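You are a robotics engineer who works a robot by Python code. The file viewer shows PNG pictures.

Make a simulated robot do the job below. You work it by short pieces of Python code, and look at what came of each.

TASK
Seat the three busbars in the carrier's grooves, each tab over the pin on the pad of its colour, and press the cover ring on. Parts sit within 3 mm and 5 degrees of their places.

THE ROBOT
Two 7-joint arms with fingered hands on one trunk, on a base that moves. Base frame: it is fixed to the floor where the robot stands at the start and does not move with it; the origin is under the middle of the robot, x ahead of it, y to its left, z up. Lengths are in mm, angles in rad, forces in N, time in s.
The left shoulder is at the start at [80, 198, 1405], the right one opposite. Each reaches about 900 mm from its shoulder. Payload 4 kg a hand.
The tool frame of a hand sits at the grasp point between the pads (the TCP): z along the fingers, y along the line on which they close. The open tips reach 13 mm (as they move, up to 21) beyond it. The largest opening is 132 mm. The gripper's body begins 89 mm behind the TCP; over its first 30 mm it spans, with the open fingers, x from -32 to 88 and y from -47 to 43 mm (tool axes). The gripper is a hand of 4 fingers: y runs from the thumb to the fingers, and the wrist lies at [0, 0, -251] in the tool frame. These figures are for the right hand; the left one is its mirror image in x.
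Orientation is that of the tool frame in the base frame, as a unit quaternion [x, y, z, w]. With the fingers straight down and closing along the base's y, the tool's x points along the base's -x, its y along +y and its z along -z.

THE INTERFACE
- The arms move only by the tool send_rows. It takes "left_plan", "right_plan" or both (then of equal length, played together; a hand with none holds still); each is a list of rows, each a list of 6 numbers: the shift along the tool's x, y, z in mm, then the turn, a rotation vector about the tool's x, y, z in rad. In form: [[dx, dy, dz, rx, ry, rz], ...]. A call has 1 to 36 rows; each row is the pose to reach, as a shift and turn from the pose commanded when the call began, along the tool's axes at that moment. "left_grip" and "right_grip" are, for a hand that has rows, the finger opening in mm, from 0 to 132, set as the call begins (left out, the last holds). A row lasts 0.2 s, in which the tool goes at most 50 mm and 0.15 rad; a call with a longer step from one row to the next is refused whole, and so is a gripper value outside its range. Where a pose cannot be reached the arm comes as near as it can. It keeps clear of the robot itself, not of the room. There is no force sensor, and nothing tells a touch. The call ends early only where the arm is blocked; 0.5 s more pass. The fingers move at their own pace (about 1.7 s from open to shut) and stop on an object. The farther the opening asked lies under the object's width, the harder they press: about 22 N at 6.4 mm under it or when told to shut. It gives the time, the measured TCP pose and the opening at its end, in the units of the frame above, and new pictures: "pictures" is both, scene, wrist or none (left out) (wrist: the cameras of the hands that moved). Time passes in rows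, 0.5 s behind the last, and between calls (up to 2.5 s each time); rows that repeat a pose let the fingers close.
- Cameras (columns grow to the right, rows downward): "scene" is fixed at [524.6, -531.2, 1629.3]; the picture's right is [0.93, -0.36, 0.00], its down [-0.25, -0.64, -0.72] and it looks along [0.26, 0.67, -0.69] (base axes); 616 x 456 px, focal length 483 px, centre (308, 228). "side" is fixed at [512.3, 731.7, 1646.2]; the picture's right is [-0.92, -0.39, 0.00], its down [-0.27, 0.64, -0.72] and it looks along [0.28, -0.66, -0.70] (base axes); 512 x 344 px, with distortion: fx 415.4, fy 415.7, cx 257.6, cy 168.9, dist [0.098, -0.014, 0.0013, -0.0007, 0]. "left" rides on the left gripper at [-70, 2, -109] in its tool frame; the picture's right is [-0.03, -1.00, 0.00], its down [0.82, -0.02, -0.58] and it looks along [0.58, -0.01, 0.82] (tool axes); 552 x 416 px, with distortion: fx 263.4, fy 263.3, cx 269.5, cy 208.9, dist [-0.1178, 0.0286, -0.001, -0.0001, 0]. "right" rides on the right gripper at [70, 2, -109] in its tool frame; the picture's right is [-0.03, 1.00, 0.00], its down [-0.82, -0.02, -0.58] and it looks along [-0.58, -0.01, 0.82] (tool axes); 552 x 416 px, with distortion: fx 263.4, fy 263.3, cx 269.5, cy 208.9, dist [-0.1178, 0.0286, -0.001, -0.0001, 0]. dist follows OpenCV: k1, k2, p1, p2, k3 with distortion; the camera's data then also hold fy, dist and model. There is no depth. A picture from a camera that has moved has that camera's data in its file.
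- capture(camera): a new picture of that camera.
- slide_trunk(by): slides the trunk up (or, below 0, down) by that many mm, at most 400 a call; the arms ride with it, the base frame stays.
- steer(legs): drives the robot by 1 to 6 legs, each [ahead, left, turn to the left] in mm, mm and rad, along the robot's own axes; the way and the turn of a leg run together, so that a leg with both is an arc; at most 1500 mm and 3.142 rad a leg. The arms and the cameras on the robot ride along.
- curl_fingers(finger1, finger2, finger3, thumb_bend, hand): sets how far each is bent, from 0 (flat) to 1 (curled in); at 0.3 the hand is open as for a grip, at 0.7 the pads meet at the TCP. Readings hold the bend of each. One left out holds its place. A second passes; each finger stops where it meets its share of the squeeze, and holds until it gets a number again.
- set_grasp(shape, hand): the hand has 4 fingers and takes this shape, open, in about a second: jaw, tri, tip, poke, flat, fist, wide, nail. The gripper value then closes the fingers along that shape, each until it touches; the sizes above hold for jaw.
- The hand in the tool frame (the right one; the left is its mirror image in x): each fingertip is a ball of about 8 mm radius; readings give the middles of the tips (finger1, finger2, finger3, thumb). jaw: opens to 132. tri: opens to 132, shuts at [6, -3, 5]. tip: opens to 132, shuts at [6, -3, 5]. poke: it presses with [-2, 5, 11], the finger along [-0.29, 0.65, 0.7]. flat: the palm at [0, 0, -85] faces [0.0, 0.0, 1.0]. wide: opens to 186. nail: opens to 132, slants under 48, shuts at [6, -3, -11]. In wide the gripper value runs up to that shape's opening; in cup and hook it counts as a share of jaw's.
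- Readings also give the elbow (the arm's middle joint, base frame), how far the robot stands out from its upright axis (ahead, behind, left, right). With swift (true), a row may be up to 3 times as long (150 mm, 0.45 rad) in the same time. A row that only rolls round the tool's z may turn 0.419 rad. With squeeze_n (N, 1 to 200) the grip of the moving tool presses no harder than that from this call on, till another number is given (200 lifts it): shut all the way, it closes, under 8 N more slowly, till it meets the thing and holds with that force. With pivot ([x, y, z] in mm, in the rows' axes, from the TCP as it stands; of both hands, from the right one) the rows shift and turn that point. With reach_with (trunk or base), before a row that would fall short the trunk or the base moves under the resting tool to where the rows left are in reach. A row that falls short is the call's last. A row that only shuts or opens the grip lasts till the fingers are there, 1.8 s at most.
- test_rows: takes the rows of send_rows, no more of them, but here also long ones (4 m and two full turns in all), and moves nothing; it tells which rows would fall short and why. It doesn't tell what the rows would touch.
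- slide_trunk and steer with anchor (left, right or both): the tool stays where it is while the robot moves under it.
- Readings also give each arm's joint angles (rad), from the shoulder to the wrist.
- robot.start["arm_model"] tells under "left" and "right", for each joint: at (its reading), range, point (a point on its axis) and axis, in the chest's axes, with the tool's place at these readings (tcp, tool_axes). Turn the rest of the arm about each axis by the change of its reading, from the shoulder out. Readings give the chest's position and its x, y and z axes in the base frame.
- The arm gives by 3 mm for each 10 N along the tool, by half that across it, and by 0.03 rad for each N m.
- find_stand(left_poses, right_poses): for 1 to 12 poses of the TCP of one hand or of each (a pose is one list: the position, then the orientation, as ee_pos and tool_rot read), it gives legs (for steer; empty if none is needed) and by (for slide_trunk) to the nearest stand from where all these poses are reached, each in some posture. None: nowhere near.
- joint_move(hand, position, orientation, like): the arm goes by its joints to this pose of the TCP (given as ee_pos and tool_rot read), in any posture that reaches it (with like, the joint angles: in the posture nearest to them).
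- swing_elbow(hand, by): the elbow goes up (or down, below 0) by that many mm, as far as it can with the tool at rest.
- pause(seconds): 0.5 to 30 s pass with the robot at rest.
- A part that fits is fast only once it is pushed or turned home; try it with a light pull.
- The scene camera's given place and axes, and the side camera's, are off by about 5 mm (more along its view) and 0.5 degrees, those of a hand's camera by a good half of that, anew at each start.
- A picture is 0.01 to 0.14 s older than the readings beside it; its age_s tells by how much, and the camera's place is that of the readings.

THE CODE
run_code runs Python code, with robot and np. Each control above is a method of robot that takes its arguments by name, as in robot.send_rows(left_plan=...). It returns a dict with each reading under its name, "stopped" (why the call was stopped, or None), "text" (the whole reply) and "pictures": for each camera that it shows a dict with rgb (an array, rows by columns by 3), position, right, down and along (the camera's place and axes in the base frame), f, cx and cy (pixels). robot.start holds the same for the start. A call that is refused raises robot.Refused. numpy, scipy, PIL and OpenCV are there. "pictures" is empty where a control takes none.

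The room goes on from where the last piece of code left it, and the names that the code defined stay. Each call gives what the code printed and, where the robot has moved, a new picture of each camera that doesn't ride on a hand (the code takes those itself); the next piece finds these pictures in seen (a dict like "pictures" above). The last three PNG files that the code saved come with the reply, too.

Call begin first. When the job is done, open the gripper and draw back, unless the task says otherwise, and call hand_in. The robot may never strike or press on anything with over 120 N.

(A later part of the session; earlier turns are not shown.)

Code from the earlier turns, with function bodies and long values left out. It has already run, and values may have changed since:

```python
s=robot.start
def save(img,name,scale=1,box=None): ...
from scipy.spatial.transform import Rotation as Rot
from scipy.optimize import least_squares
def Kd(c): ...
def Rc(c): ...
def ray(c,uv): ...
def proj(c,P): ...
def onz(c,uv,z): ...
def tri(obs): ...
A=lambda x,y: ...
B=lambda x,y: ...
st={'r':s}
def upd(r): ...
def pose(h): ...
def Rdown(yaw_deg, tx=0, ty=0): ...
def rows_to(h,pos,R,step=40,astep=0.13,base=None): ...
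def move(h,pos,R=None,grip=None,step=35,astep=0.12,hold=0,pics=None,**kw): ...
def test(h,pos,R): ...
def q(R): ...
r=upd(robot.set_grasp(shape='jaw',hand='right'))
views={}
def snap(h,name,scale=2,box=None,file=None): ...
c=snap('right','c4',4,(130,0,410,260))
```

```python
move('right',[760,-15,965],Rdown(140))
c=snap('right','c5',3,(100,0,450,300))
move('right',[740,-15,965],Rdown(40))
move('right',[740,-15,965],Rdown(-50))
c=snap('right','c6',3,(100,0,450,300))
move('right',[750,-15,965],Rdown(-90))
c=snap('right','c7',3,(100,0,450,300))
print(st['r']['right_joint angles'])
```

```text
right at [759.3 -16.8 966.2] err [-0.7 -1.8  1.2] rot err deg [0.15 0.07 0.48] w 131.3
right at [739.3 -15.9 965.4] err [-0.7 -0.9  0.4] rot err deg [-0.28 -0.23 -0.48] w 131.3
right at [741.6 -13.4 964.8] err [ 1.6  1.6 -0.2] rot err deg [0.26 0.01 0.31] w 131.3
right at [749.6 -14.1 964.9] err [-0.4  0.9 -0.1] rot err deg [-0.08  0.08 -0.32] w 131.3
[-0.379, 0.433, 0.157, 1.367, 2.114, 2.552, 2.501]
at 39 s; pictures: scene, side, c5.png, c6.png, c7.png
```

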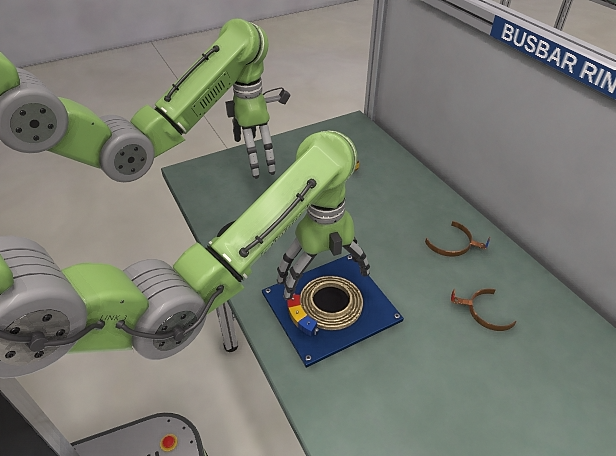

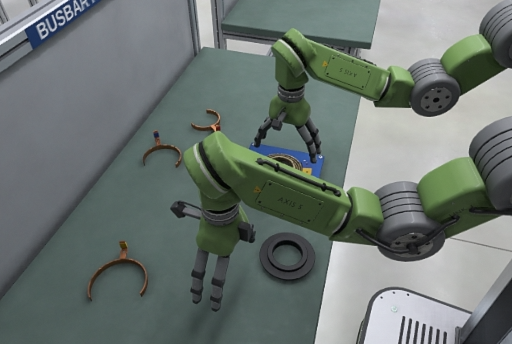

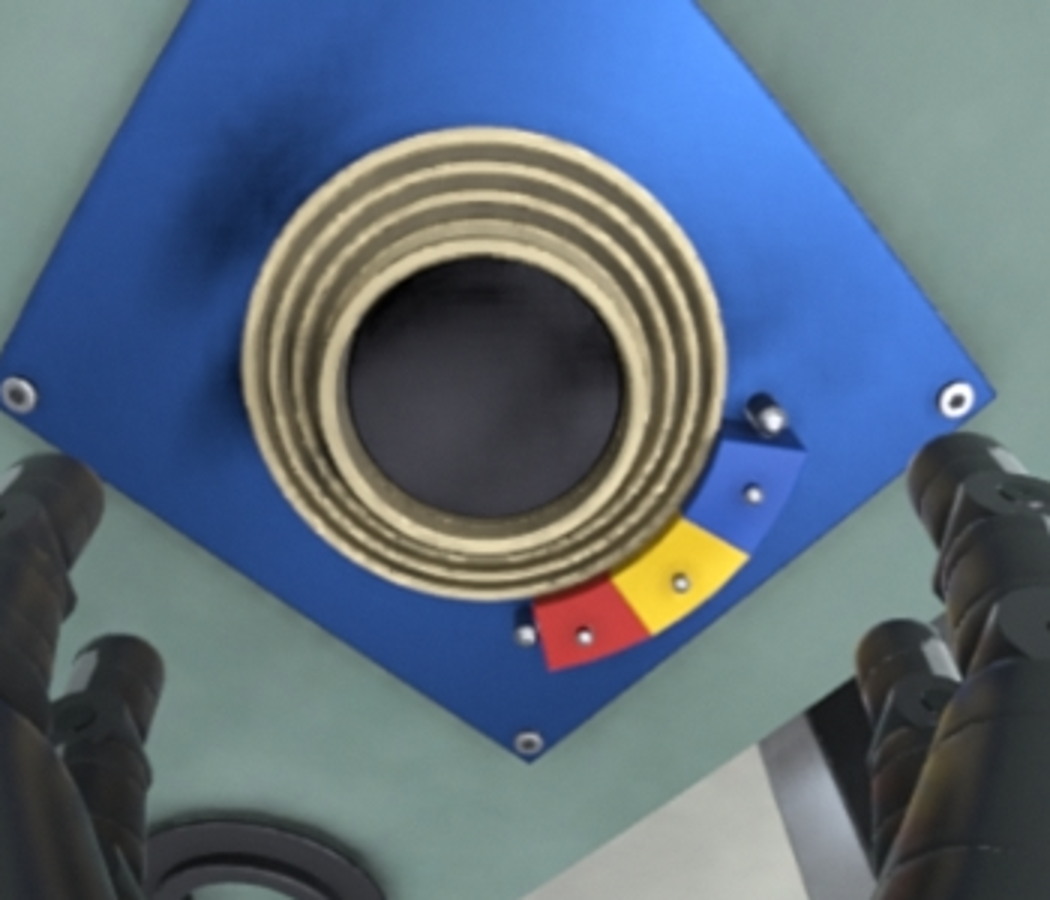

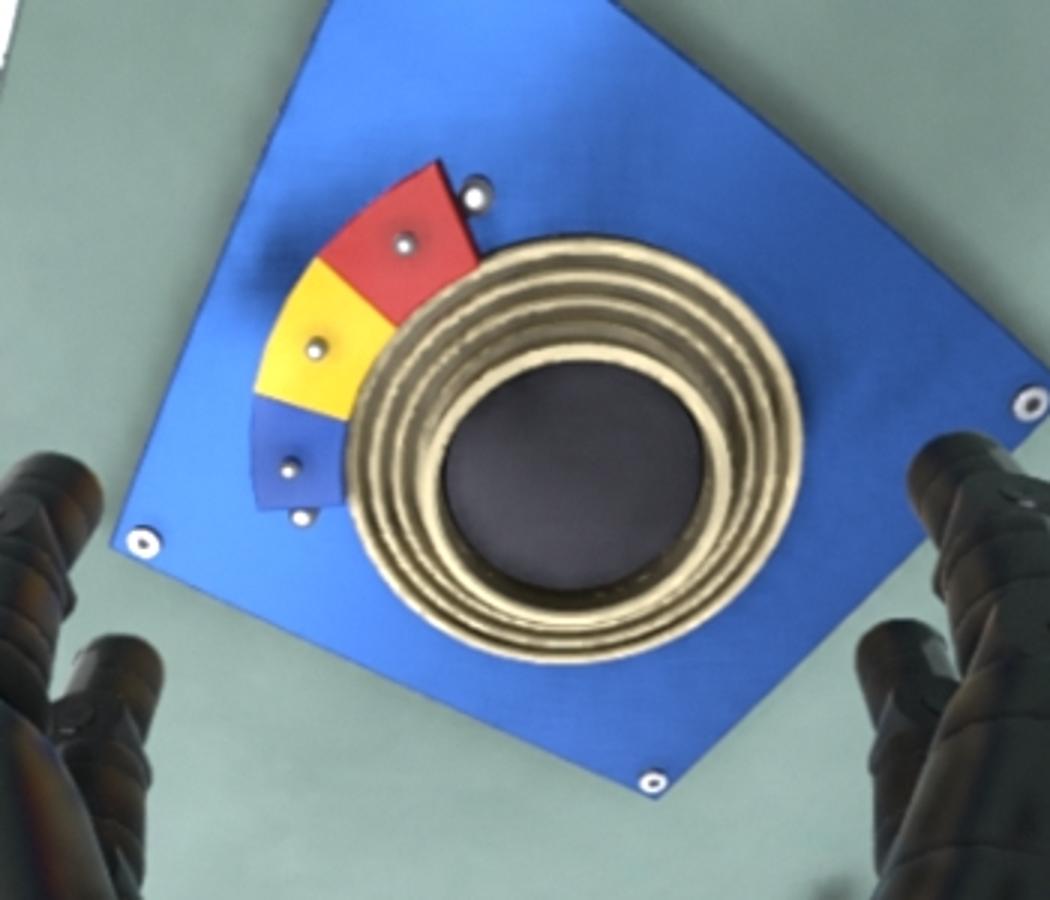

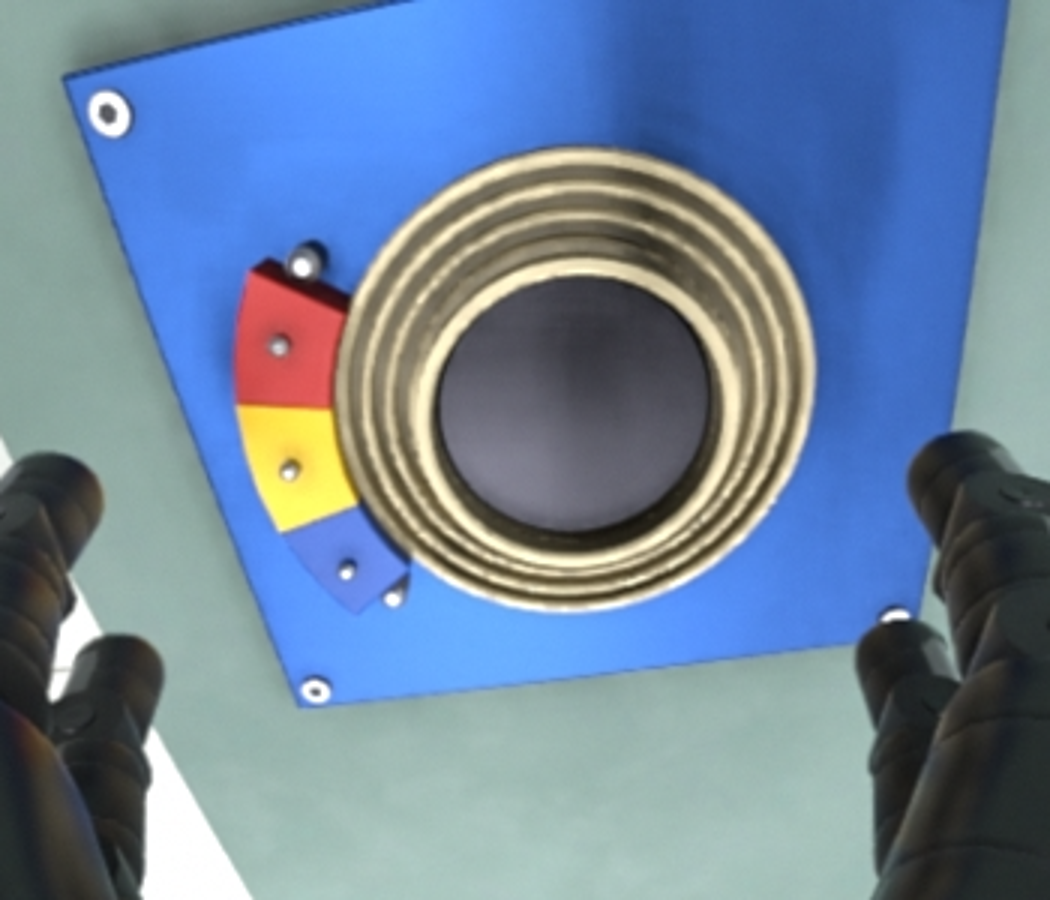

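```python
def U(sc_,off,d): return {k:((v[0]+.5)/sc_-.5+off[0],(v[1]+.5)/sc_-.5+off[1]) for k,v in d.items()}
obs={}
obs['c1']=U(2,(0,0),dict(S3=(391,439),S2=(746,398),K3=(379,451),K2=(763,407),b=(397,18),Bo=(344,21),Bi=(402,80),BYi=(462,35),YRi=(550,20),Ri=(624,44)))
obs['c2']=U(4,(130,0),dict(S1=(1026,205),K1=(1081,128),BYo=(358,403),YRo=(600,367),Ro=(806,431),Ri=(726,560),YRi=(588,522),BYi=(420,545),Bi=(306,617),Bo=(203,521),b=(297,526),y=(486,452),r=(697,467)))
obs['c3']=U(4,(130,0),dict(S1=(920,890),S2=(93,980),K1=(957,911),Bo=(803,236),Bi=(679,349),BYo=(895,437),BYi=(746,488),YRo=(887,654),YRi=(752,642),Ro=(817,806),Ri=(704,755),b=(791,368),y=(839,563),r=(799,735)))
obs['c4']=U(4,(130,0),dict(S1=(963,718),S2=(34,835),K1=(1001,745),BYo=(940,111),BYi=(768,171),YRo=(935,387),YRi=(777,372),Ro=(848,588),Ri=(724,521),b=(821,13),y=(877,264),r=(833,489)))
obs['c5']=U(3,(100,0),dict(S2=(18,395),S4=(957,400),S1=(528,743),K4=(996,396),K1=(530,764),Bo=(806,450),Bi=(722,439),BYo=(749,555),BYi=(681,516),YRo=(651,635),YRi=(610,577),Ro=(551,672),Ri=(533,602),b=(754,494),y=(681,583),r=(585,637)))
obs['c6']=U(3,(100,0),dict(S4=(143,543),S3=(653,782),S2=(1031,404),K4=(111,546),K3=(656,800),Ro=(436,162),Ri=(478,266),YRo=(318,257),YRi=(397,325),BYo=(255,392),BYi=(348,421),Bo=(258,510),r=(405,244),y=(316,349),b=(290,468)))
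obs['c7']=U(3,(100,0),dict(S1=(108,113),S4=(315,691),K1=(65,79),K4=(300,708),Ro=(250,270),Ri=(346,315),YRo=(238,405),YRi=(333,407),BYo=(281,532),BYi=(358,504),Bo=(357,613),Bi=(409,570),r=(280,346),y=(290,469),b=(347,571)))
for n in obs:
    c=views[n];p,R=c['tcp']
    print(n,R.inv().apply(c['position']-p),np.degrees((R.inv()*Rot.from_matrix(Rc(c))).as_rotvec()))
```

```text
c1 [  68.6     2.08 -108.7 ] [-27.41 -28.    88.33]
c2 [  69.4     2.68 -109.51] [-27.35 -27.96  88.37]
c3 [  69.52    0.24 -110.89] [-27.34 -27.91  88.34]
c4 [  71.47    0.78 -109.99] [-27.34 -28.14  88.23]
c5 [  71.15    0.97 -108.38] [-27.34 -27.97  88.39]
c6 [  69.24    2.45 -108.65] [-27.5  -28.15  88.48]
c7 [  68.26    1.76 -108.5 ] [-27.56 -28.09  88.35]
at 39 s; pictures: none, as the robot has not moved
```

```python
NOM={'right':(np.array([70,2,-109.]),None),'left':(np.array([-70,2,-109.]),None)}
Rn=Rot.from_matrix([ (views[n]['tcp'][1].inv()*Rot.from_matrix(Rc(views[n]))).as_matrix() for n in obs]).mean()
NOM['right']=(np.array([70,1.6,-109.2]),Rn)
pl,Rl=np.array(s['left_ee_pos']),Rot.from_quat(s['left_tool_rot'])
NOM['left']=(np.array([-70,1.6,-109.2]),Rl.inv()*Rot.from_matrix(Rc(s['pictures']['left'])))
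def toolest(c):
    # mean of the two readings of the tool pose
    t,Rm=NOM[c['hand']]
    R=Rot.from_matrix(Rc(c))*Rm.inv()
    p=np.array(c['position'])-R.apply(t)
    return (p+c['tcp'][0])/2,R
def mkcam(c,p,R):
    d={k:c[k] for k in c if k in('f','fy','cx','cy','dist','rgb','hand','tips')}
    M=R.as_matrix(); d.update(position=np.array(p),right=M[:,0],down=M[:,1],along=M[:,2]); return d
MOUNT={'right':np.zeros(6),'left':np.zeros(6)}
def camfrom(c,p,R,m=None):
    h=c['hand']; m=MOUNT[h] if m is None else m
    t,Rm=NOM[h]
    d=mkcam(c,p+R.apply(t+m[:3]),R*Rot.from_rotvec(m[3:])*Rm); d['tool']=(p,R); return d
names=sorted({k for o in obs.values() for k in o})
P0=np.array([tri([(views[n],o[k]) for n,o in obs.items() if k in o])[0] if sum(k in o for o in obs.values())>1 else [850,90,880] for k in names])
vn=list(obs); T0={n:toolest(views[n]) for n in vn}
def unpack(x):
    m=x[:6];P=x[6:6+3*len(names)].reshape(-1,3);D=x[6+3*len(names):].reshape(-1,6)
    cams={n:camfrom(views[n],T0[n][0]+D[i,:3],Rot.from_rotvec(D[i,3:])*T0[n][1],m) for i,n in enumerate(vn)}
    return m,P,D,cams
def res(x):
    m,P,D,cams=unpack(x);r=[]
    for n in vn:
        ks=list(obs[n]); e=proj(cams[n],P[[names.index(k) for k in ks]])-np.array([obs[n][k] for k in ks])
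        w=np.array([0.6 if k in 'byr' else 0.35 for k in ks])
        r.append((e/w[:,None]).ravel())
    r+= [m[:3]/2.5,m[3:]/0.005,(D[:,:3]/0.6).ravel(),(D[:,3:]/0.002).ravel()]
    i=names.index('K2'); r.append([(P[i,2]-P[names.index('K1'),2])/0.3])
    return np.concatenate(r)
sol=least_squares(res,np.r_[np.zeros(6),P0.ravel(),np.zeros(6*len(vn))],x_scale='jac',loss='soft_l1')
m,P,D,cams=unpack(sol.x)
cov=np.linalg.inv(sol.jac.T@sol.jac)
print('mount',m[:3],np.degrees(m[3:]),'sd',np.sqrt(np.diag(cov))[:3],np.degrees(np.sqrt(np.diag(cov))[3:6]),'rms',np.sqrt(np.mean(sol.fun**2)))
FP=dict(zip(names,P))
for k in names: print(k,FP[k])
print(np.c_[D[:,:3],np.degrees(D[:,3:])])
```

```text
mount [1.35 1.57 0.06] [ 0.18 -0.02  0.02] sd [0.77 0.49 2.5 ] [0.1  0.13 0.26] rms 0.7261131648269569
BYi [710.54 -35.62 887.68]
BYo [688.26 -43.05 887.63]
Bi [721.77 -55.86 887.87]
Bo [704.93 -70.75 887.2 ]
K1 [652.98  65.32 869.77]
K2 [859.18  89.89 869.77]
K3 [882.2  -98.03 868.86]
K4 [ 674.98 -120.84  870.22]
Ri [714.16  12.85 887.21]
Ro [693.6   23.94 888.28]
S1 [663.26  57.62 872.44]
S2 [851.27  78.88 873.6 ]
S3 [870.72 -88.57 873.61]
S4 [ 682.85 -110.93  873.3 ]
YRi [707.5   -9.24 887.07]
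YRo [684.35  -7.15 888.23]
b [705.5  -53.82 890.93]
r [698.31   7.23 890.54]
y [695.22 -24.16 890.48]
[[-0.17  0.19  0.43  0.02  0.07  0.02]
 [-0.03  0.04 -0.32 -0.03  0.    0.03]
 [ 0.75 -0.01 -0.1   0.04 -0.02  0.04]
 [-0.1  -0.18 -0.15  0.03 -0.01  0.03]
 [-0.2   0.1  -0.   -0.03 -0.01 -0.09]
 [-0.13  0.22 -0.12 -0.01 -0.01 -0.08]
 [ 0.15 -0.41  0.36 -0.01  0.    0.02]]
at 39 s; pictures: none, as the robot has not moved
```

```python
move('right',[740,-15,965],Rdown(0))
move('right',[715,-20,925],Rdown(0,0,-35))
c=snap('right','c8',4,(130,40,410,300))
move('right',[740,-15,965],Rdown(0,0,0))
move('right',[740,-50,965],Rdown(90,0,0))
move('right',[735,-70,925],Rdown(90,0,-35))
c=snap('right','c9',4,(130,40,410,300))
move('right',[735,-15,965],Rdown(90,0,0))
test('right',[735,-40,945],Rdown(90,0,25))
move('right',[735,-40,945],Rdown(90,0,25))
c=snap('right','c10',3,(100,0,450,330))
print(st['r']['right_joint angles'])
```

```text
right at [739.5 -16.1 965.3] err [-0.5 -1.1  0.3] rot err deg [ 0.   -0.34  0.11] w 131.3
right at [714.5 -20.6 924.5] err [-0.5 -0.6 -0.5] rot err deg [-0.22  0.2  -0.07] w 131.3
right at [740.9 -13.8 963.8] err [ 0.9  1.2 -1.2] rot err deg [0.34 0.   0.11] w 131.3
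right at [739.  -52.4 966.7] err [-1.  -2.4  1.7] rot err deg [-0.08  0.24  0.32] w 131.3
right at [736.3 -66.7 930. ] err [1.3 3.3 5. ] rot err deg [-5.34 -0.08 -0.28] w 131.3
right at [735.2 -13.8 965.8] err [0.2 1.2 0.8] rot err deg [ 0.16 -0.32  0.  ] w 131.3
every row is in reach
right fingertips at the last pose, as now bent (base frame): [[661.0, -59.0, 948.0], [662.0, -26.0, 933.0], [808.0, -26.0, 933.0], [809.0, -59.0, 948.0]]
right at [735.9 -40.2 945.2] err [ 0.9 -0.2  0.2] rot err deg [-0.15  0.05  0.24] w 131.3
[-0.536, 0.36, 0.466, 0.937, 1.688, 2.578, -0.634]
at 53 s; pictures: scene, side, c8.png, c9.png, c10.png
```

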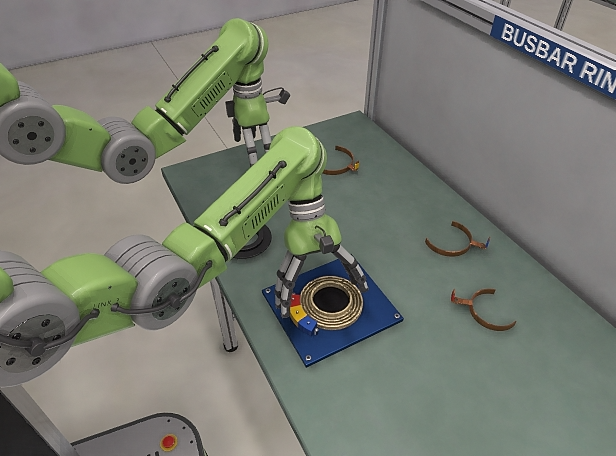

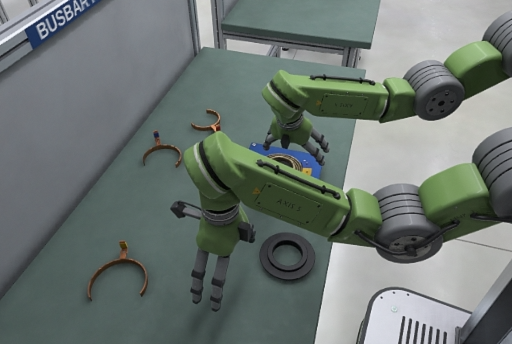

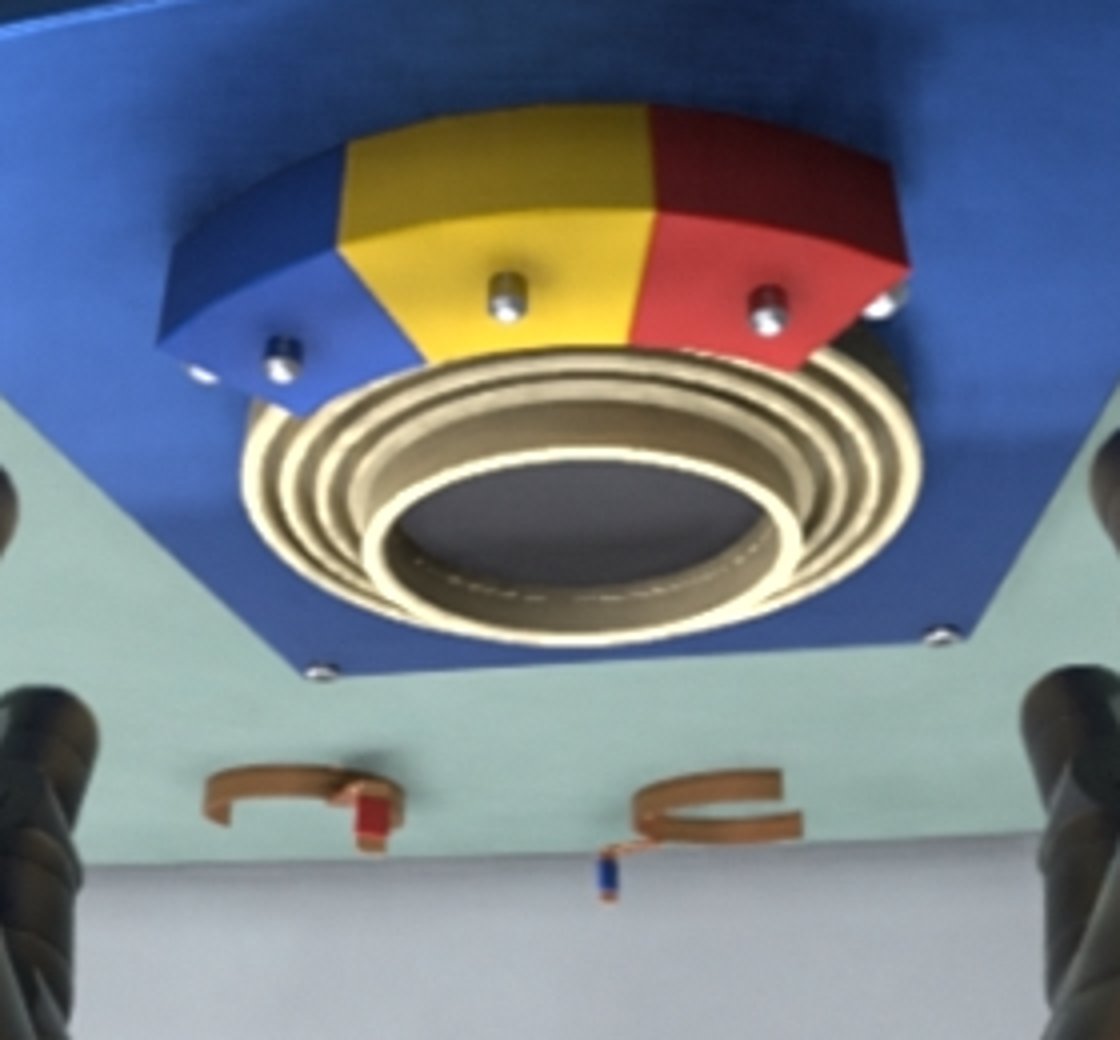

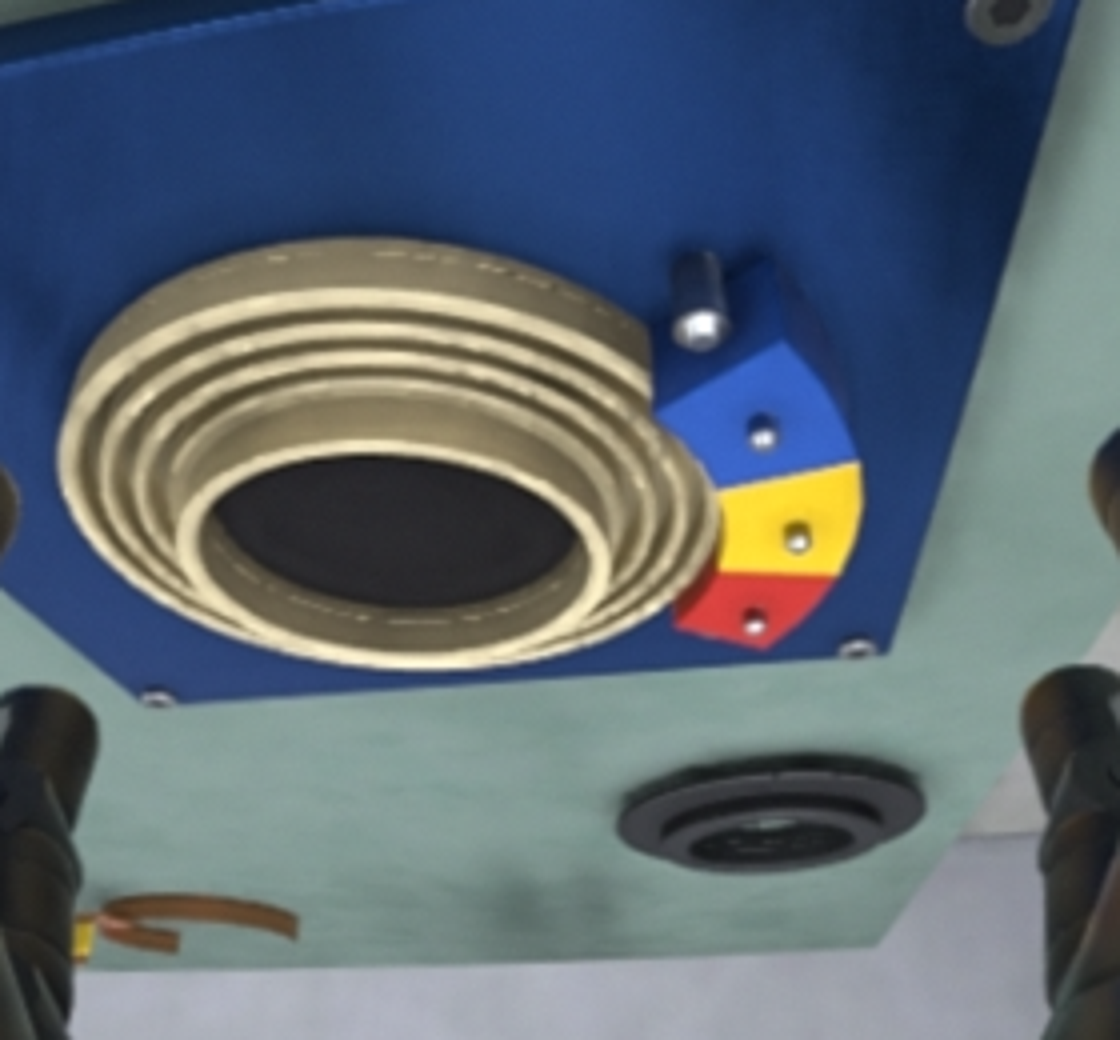

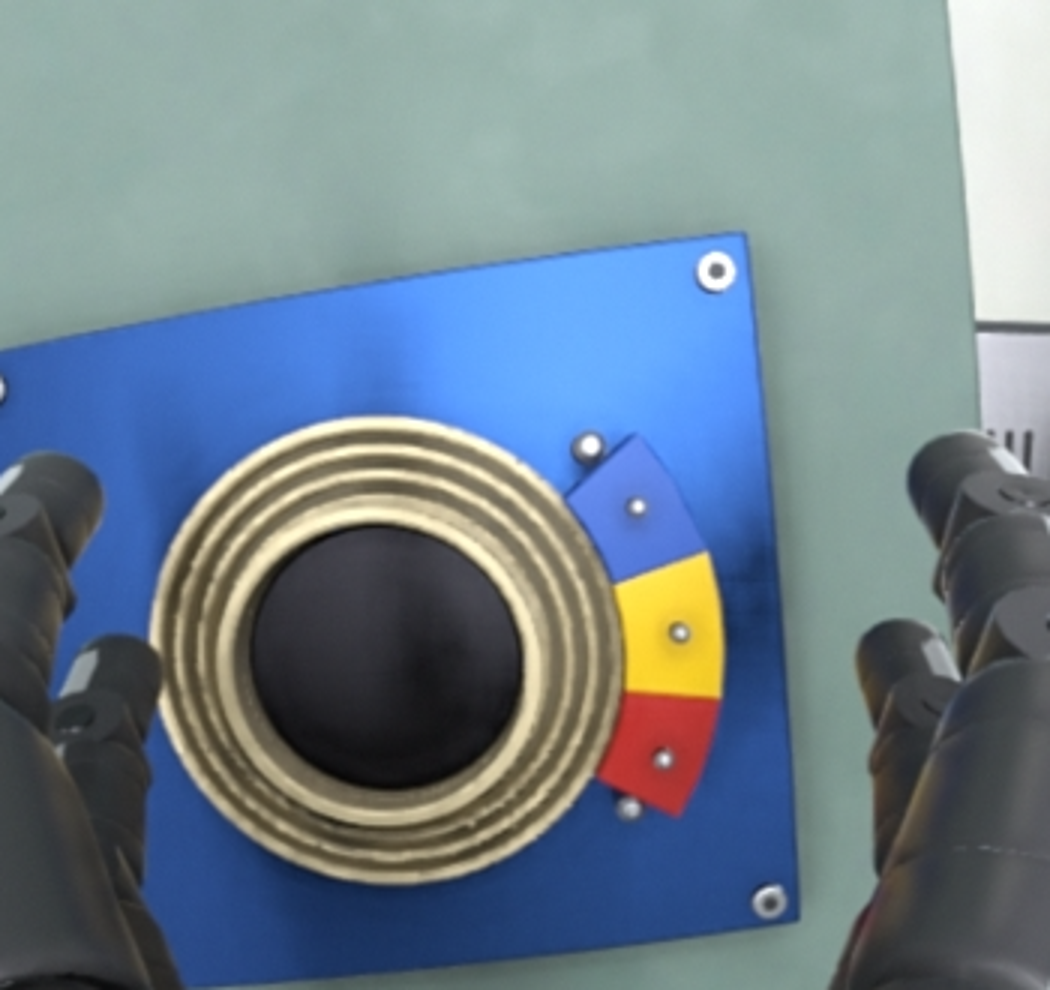

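```python
obs['c8']=U(4,(130,40),dict(Bo=(160,343),BYo=(338,247),YRo=(657,210),Ro=(910,270),Ri=(797,372),YRi=(630,345),BYi=(427,365),Bi=(304,418),S3=(320,674),S2=(940,637),K2=(970,638),K3=(303,678)))
obs['c9']=U(4,(130,40),dict(Bo=(785,340),Bi=(656,412),BYo=(859,462),BYi=(718,490),YRo=(837,577),YRi=(718,573),Ro=(768,650),Ri=(675,627),K1=(888,655),S1=(857,651),S4=(1009,8)))
obs['c10']=U(3,(100,0),dict(S4=(716,271),K4=(745,234),S1=(769,903),K1=(799,920),Bo=(636,433),Bi=(566,497),BYo=(706,551),BYi=(614,584),YRo=(721,698),YRi=(624,691),Ro=(682,818),Ri=(595,775),b=(637,507),y=(679,633),r=(663,760)))
vn=list(obs); T0={n:toolest(views[n]) for n in vn}
sol=least_squares(res,np.r_[m,P.ravel(),np.zeros(6*len(vn))],x_scale='jac',loss='soft_l1')
m,P,D,cams=unpack(sol.x)
cov=np.linalg.inv(sol.jac.T@sol.jac)
print('mount',m[:3],np.degrees(m[3:]),'sd',np.sqrt(np.diag(cov))[:3],np.degrees(np.sqrt(np.diag(cov))[3:6]),'rms',np.sqrt(np.mean(sol.fun**2)))
FP=dict(zip(names,P)); MOUNT['right']=m.copy()
for k in names: print(k,FP[k])
print(np.c_[D[:,:3],np.degrees(D[:,3:])])
from scipy.ndimage import map_coordinates
def sample(c,Pw,order=1):
    uv=proj(c,Pw); im=c['rgb'].astype(float)
    return np.stack([map_coordinates(im[...,i],[uv[:,1],uv[:,0]],order=order,mode='nearest') for i in range(3)],-1)
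def ortho(c,cx,cy,z,half=90,ppm=4):
    # top view: +x up, +y left
    n=int(2*half*ppm); g=(np.arange(n)+.5)/ppm-half
    X,Y=np.meshgrid(cx-g,cy-g,indexing='ij')
    return np.clip(sample(c,np.c_[X.ravel(),Y.ravel(),np.full(n*n,z)],3),0,255).reshape(n,n,3).astype(np.uint8)
print('centre by screws',np.mean([FP['S%d'%i] for i in (1,2,3,4)],0))
zt=FP['YRo'][2]-2
ims=[ortho(cams[n],767,-16,zt,90,3) for n in ('c1','c3','c7','c10')]
save(np.vstack([np.hstack(ims[:2]),np.hstack(ims[2:])]),'a.png')
```

```text
mount [1.35 1.54 0.65] [0.11 0.05 0.19] sd [0.63 0.46 1.21] [0.08 0.11 0.22] rms 0.8552563594154312
BYi [710.25 -35.68 886.63]
BYo [687.9  -43.06 886.49]
Bi [721.5  -55.98 886.61]
Bo [704.49 -70.81 885.83]
K1 [652.88  65.78 868.5 ]
K2 [859.68  89.99 868.5 ]
K3 [881.83 -98.33 867.95]
K4 [ 674.51 -120.88  869.05]
Ri [714.08  12.95 886.4 ]
Ro [693.34  24.02 887.07]
S1 [663.18  58.05 871.14]
S2 [852.07  79.08 871.62]
S3 [872.26 -90.3  870.34]
S4 [ 682.59 -110.93  872.2 ]
YRi [707.38  -9.18 886.53]
YRo [683.91  -6.95 886.73]
b [705.16 -53.84 889.84]
r [698.15   7.37 889.53]
y [694.94 -24.07 889.44]
[[-0.13  0.09  0.43  0.    0.06  0.03]
 [-0.16  0.11 -0.36 -0.05 -0.01  0.03]
 [ 0.57 -0.04 -0.09  0.02 -0.02  0.03]
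 [-0.17 -0.09 -0.2   0.03 -0.01  0.02]
 [-0.32 -0.04  0.02  0.02 -0.02 -0.08]
 [-0.18  0.17 -0.18 -0.03  0.   -0.02]
 [ 0.09 -0.54  0.52 -0.01 -0.    0.03]
 [ 0.21  0.06 -0.41  0.09 -0.   -0.03]
 [ 0.74  0.02  0.02 -0.05  0.    0.  ]
 [-0.3   0.15  0.37 -0.    0.04 -0.03]]
centre by screws [767.53 -16.03 871.32]
at 53 s; pictures: a.png
```

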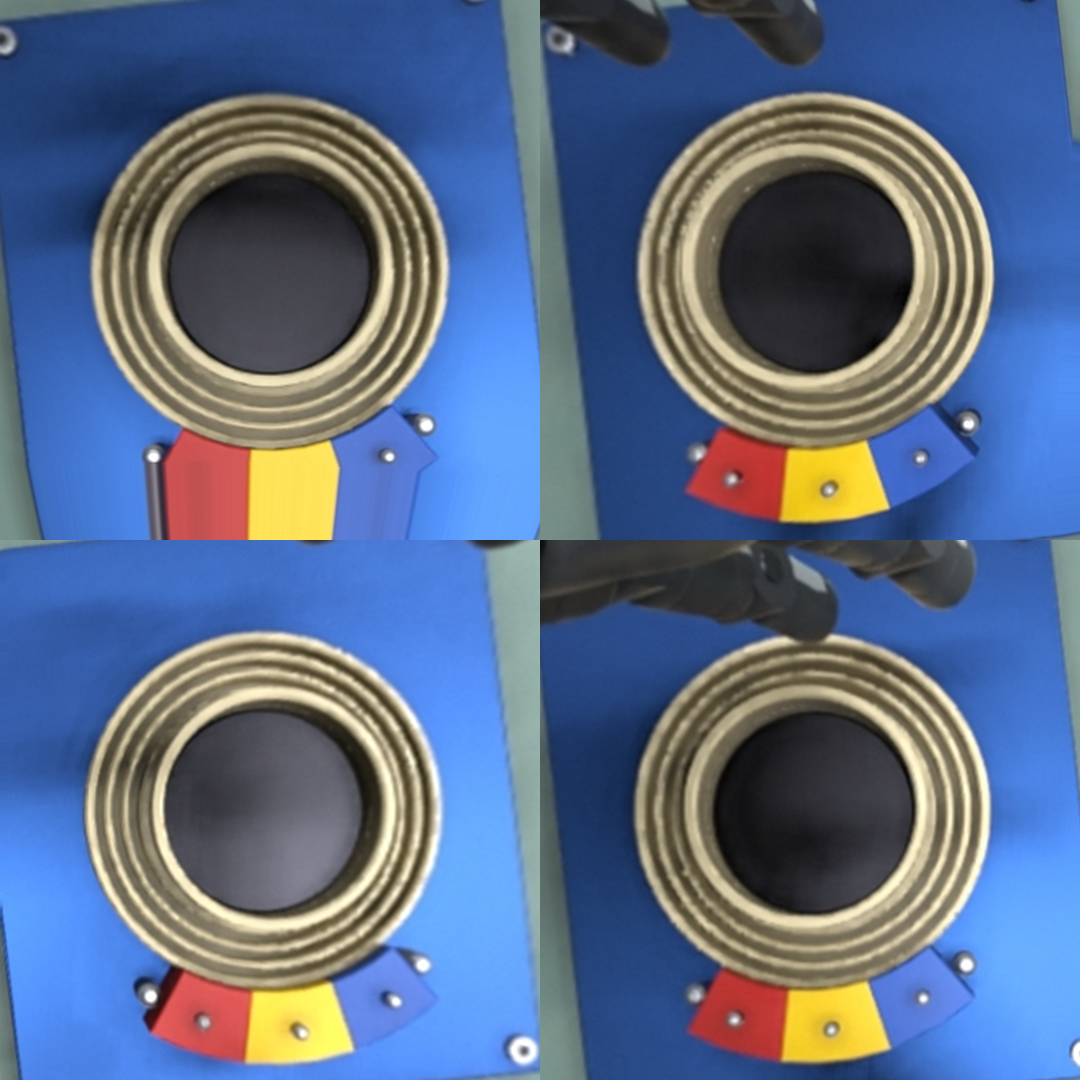

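```python
def circ(cx,cy,z,r,th): return np.c_[cx+r*np.cos(th),cy+r*np.sin(th),np.full(len(th),z)]
def inimg(c,P,mg=3):
    uv=proj(c,P); H,W=c['rgb'].shape[:2]
    Q=(np.array(P)-c['position'])@Rc(c)
    ok=(Q[:,2]>20)&(np.hypot(Q[:,0],Q[:,1])/np.maximum(Q[:,2],1e-6)<1.7)
    return ok&(uv[:,0]>mg)&(uv[:,0]<W-1-mg)&(uv[:,1]>mg)&(uv[:,1]<H-1-mg)
def radial_pts(c,cx,cy,z,r,th,w,mode):
    ds=np.arange(-w,w+.01,0.1);out=[]
    for t in th:
        Pw=np.c_[cx+(r+ds)*np.cos(t),cy+(r+ds)*np.sin(t),np.full(len(ds),z)]
        if not inimg(c,Pw).all(): continue
        v=sample(c,Pw); 
        from scipy.ndimage import gaussian_filter1d as gf
        if mode=='ridge': f=gf(v[:,0]+v[:,1],4,mode='nearest')
        elif mode=='outer': f=-gf(v[:,0]-v[:,2],4,order=1,mode='nearest')
        elif mode=='up': f=gf(v[:,0]+v[:,1],4,order=1,mode='nearest')
        elif mode=='dn': f=-gf(v[:,0]+v[:,1],4,order=1,mode='nearest')
        i=np.argmax(f)
        if 1<i<len(ds)-2: out.append(proj(c,Pw[i])[0])
    return np.array(out).reshape(-1,2)
def fitcircle(vs,x0,mode,w,th,it=3):
    x=np.array(x0,float)
    for k in range(it):
        pts={n:radial_pts(cams[n],*x,th,w,mode) for n in vs}
        def rs(x): 
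            return np.concatenate([np.linalg.norm(onz(cams[n],p,x[2])[:,:2]-x[:2],axis=1)-x[3] for n,p in pts.items() if len(p)])
        so=least_squares(rs,x,loss='cauchy',f_scale=0.3); x=so.x
    return x,np.median(np.abs(so.fun)),len(so.fun)
th=np.radians(np.arange(-135,136,4.))
vs=['c1','c3','c4','c5','c6','c7','c10']
print('outer',fitcircle(vs,[767.5,-16,880,60.5],'outer',3,th))
for r0 in (59,52,45.5): print('ridge',fitcircle(vs+['c2'],[767.5,-16,880,r0],'ridge',2.8,th))
print('hub ridge',fitcircle(vs+['c2','c8','c9'],[767.5,-16,893,35],'ridge',3,th))
print('hub in',fitcircle(vs+['c2','c8','c9'],[767.5,-16,893,33.5],'up',2,th))
print('hub out',fitcircle(vs+['c2','c8','c9'],[767.5,-16,893,36.5],'dn',2,th))
```

```text
outer (array([767.31, -15.75, 879.63,  61.12]), np.float64(0.19535405615101809), 453)
ridge (array([767.3 , -16.04, 879.9 ,  59.27]), np.float64(0.1952365961126432), 521)
ridge (array([767.28, -16.  , 879.86,  52.95]), np.float64(0.19387275258034364), 522)
ridge (array([767.24, -15.94, 880.15,  47.08]), np.float64(0.10988955400678435), 439)
hub ridge (array([767.37, -16.14, 889.03,  37.84]), np.float64(0.20355804901943486), 672)
hub in (array([767.29, -15.88, 888.3 ,  35.85]), np.float64(0.19087216901418813), 680)
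hub out (array([767.28, -15.81, 889.67,  39.43]), np.float64(0.2615621035115083), 672)
at 53 s; pictures: none, as the robot has not moved
```

```python
CC=np.array([767.3,-15.95]); ZW=880.0; ZP=886.5
print('legs',onz(s['pictures']['right'],[(448,88),(180,122)],0))
move('right',[735,-40,985],Rdown(90))
move('right',[720,-170,985],Rdown(20))
test('left',[520,560,985],Rdown(35))
move('left',[660,480,985],Rdown(18))
move('left',[520,560,985],Rdown(35))
r=upd(robot.steer(legs=[[250,170,0],[0,0,0.35]]));print(r['text'])
```

```text
legs [[ 611.15  527.29    0.  ]
 [ 736.1  -580.3     0.  ]]
right at [734.4 -39.8 984.4] err [-0.6  0.2 -0.6] rot err deg [ 0.16 -0.    0.08] w 131.3
right at [ 719.7 -172.5  985.2] err [-0.3 -2.5  0.2] rot err deg [-0.04  0.23 -0.08] w 131.3
every row is in reach
left fingertips at the last pose, as now bent (base frame): [[491.0, 630.0, 981.0], [462.0, 609.0, 981.0], [547.0, 488.0, 981.0], [576.0, 509.0, 981.0]]
left at [658.3 478.3 985.1] err [-1.7 -1.7  0.1] rot err deg [-0.11 -0.02 -0.28] w 131.9
left at [519.4 560.2 985.6] err [-0.6  0.2  0.6] rot err deg [-0.01 -0.36  0.28] w 131.9
t: 64.3
left_ee_pos: [559.5, 803.3, 985.7]
left_tool_rot: [-0.462, 0.887, 0.001, -0.002]
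left_gripper_width: 131.9
left_shape: jaw
left_bend: [0.3, 0.3, 0.3, 0.3]
left_fingertips: [[-18.2, 73.6, 4.5], [17.8, 73.6, 4.5], [17.9, -73.6, 5.2], [-18.5, -73.9, 5.3]]
left_joint angles: [1.007, 0.094, 0.471, 1.454, 1.162, -2.717, 2.342]
left_elbow: [496.6, 519.7, 1137.0]
right_ee_pos: [996.0, 184.4, 984.8]
right_tool_rot: [-0.341, 0.94, -0.001, -0.003]
right_gripper_width: 131.3
right_shape: jaw
right_bend: [0.3, 0.3, 0.3, 0.3]
right_fingertips: [[18.7, 73.7, 4.5], [-18.1, 72.8, 5.3], [-18.3, -73.1, 5.0], [18.0, -73.7, 4.7]]
right_joint angles: [-0.061, 0.017, 0.641, 1.321, 2.054, 2.625, 0.199]
right_elbow: [724.0, 64.8, 1149.3]
trunk travel left (down, up): [-837.0, 3.0]
robot x, y, heading: [459.9, 170.1, 0.349]
stands out: [571.0, 275.0, 643.0, 275.0]
chest position: [462.8, 172.7, 1427.1]
chest axes: [[0.9396, 0.3423, -0.0026], [-0.3423, 0.9396, -0.0006], [0.0023, 0.0014, 1.0]]
at 64 s; pictures: scene, side
```

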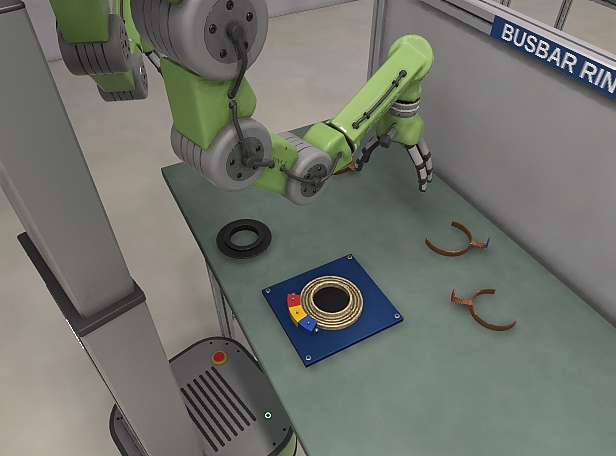

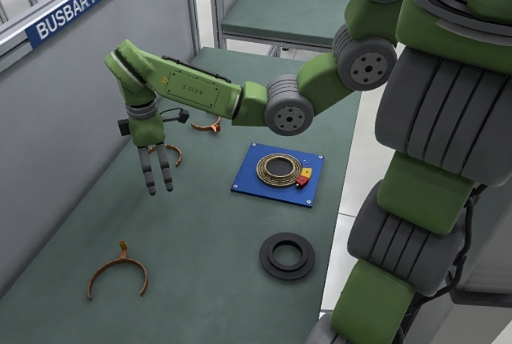

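```python
def cal(c):
    p,R=toolest(c); return camfrom(c,p,R)
test('right',[965,375,950],Rdown(27))
move('right',[965,375,985],Rdown(27))
move('right',[965,375,940],Rdown(27))
c=snap('right','y1',3,(100,0,450,330))
move('right',[975,355,935],Rdown(110))
c=snap('right','y2',3,(100,0,450,330))
move('right',[975,355,950],Rdown(27))
test('right',[950,355,925],Rdown(27,0,-35))
move('right',[950,355,925],Rdown(27,0,-35))
c=snap('right','y3',3,(100,0,450,330))
print(st['r']['right_joint angles'])
```

```text
every row is in reach
right fingertips at the last pose, as now bent (base frame): [[915.0, 432.0, 945.0], [947.0, 448.0, 946.0], [1013.0, 318.0, 946.0], [982.0, 301.0, 946.0]]
right at [965.4 374.2 984.6] err [ 0.4 -0.8 -0.4] rot err deg [-0.11 -0.03 -0.04] w 131.3
right at [964.8 375.8 939.6] err [-0.2  0.8 -0.4] rot err deg [-0.14  0.08 -0.04] w 131.3
right at [974.2 356.3 935.5] err [-0.8  1.3  0.5] rot err deg [-0.07 -0.09  0.11] w 131.3
right at [975.2 352.2 951.5] err [ 0.2 -2.8  1.5] rot err deg [ 0.28 -0.17 -0.18] w 131.3
every row is in reach
right fingertips at the last pose, as now bent (base frame): [[905.0, 417.0, 910.0], [932.0, 429.0, 931.0], [999.0, 299.0, 930.0], [973.0, 285.0, 910.0]]
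right at [949.1 356.9 922.6] err [-0.9  1.9 -2.4] rot err deg [-0.18 -0.01  0.12] w 131.3
[-0.555, -0.044, 0.154, 1.688, 2.459, 1.475, 1.585]
at 75 s; pictures: scene, side, y1.png, y2.png, y3.png
```

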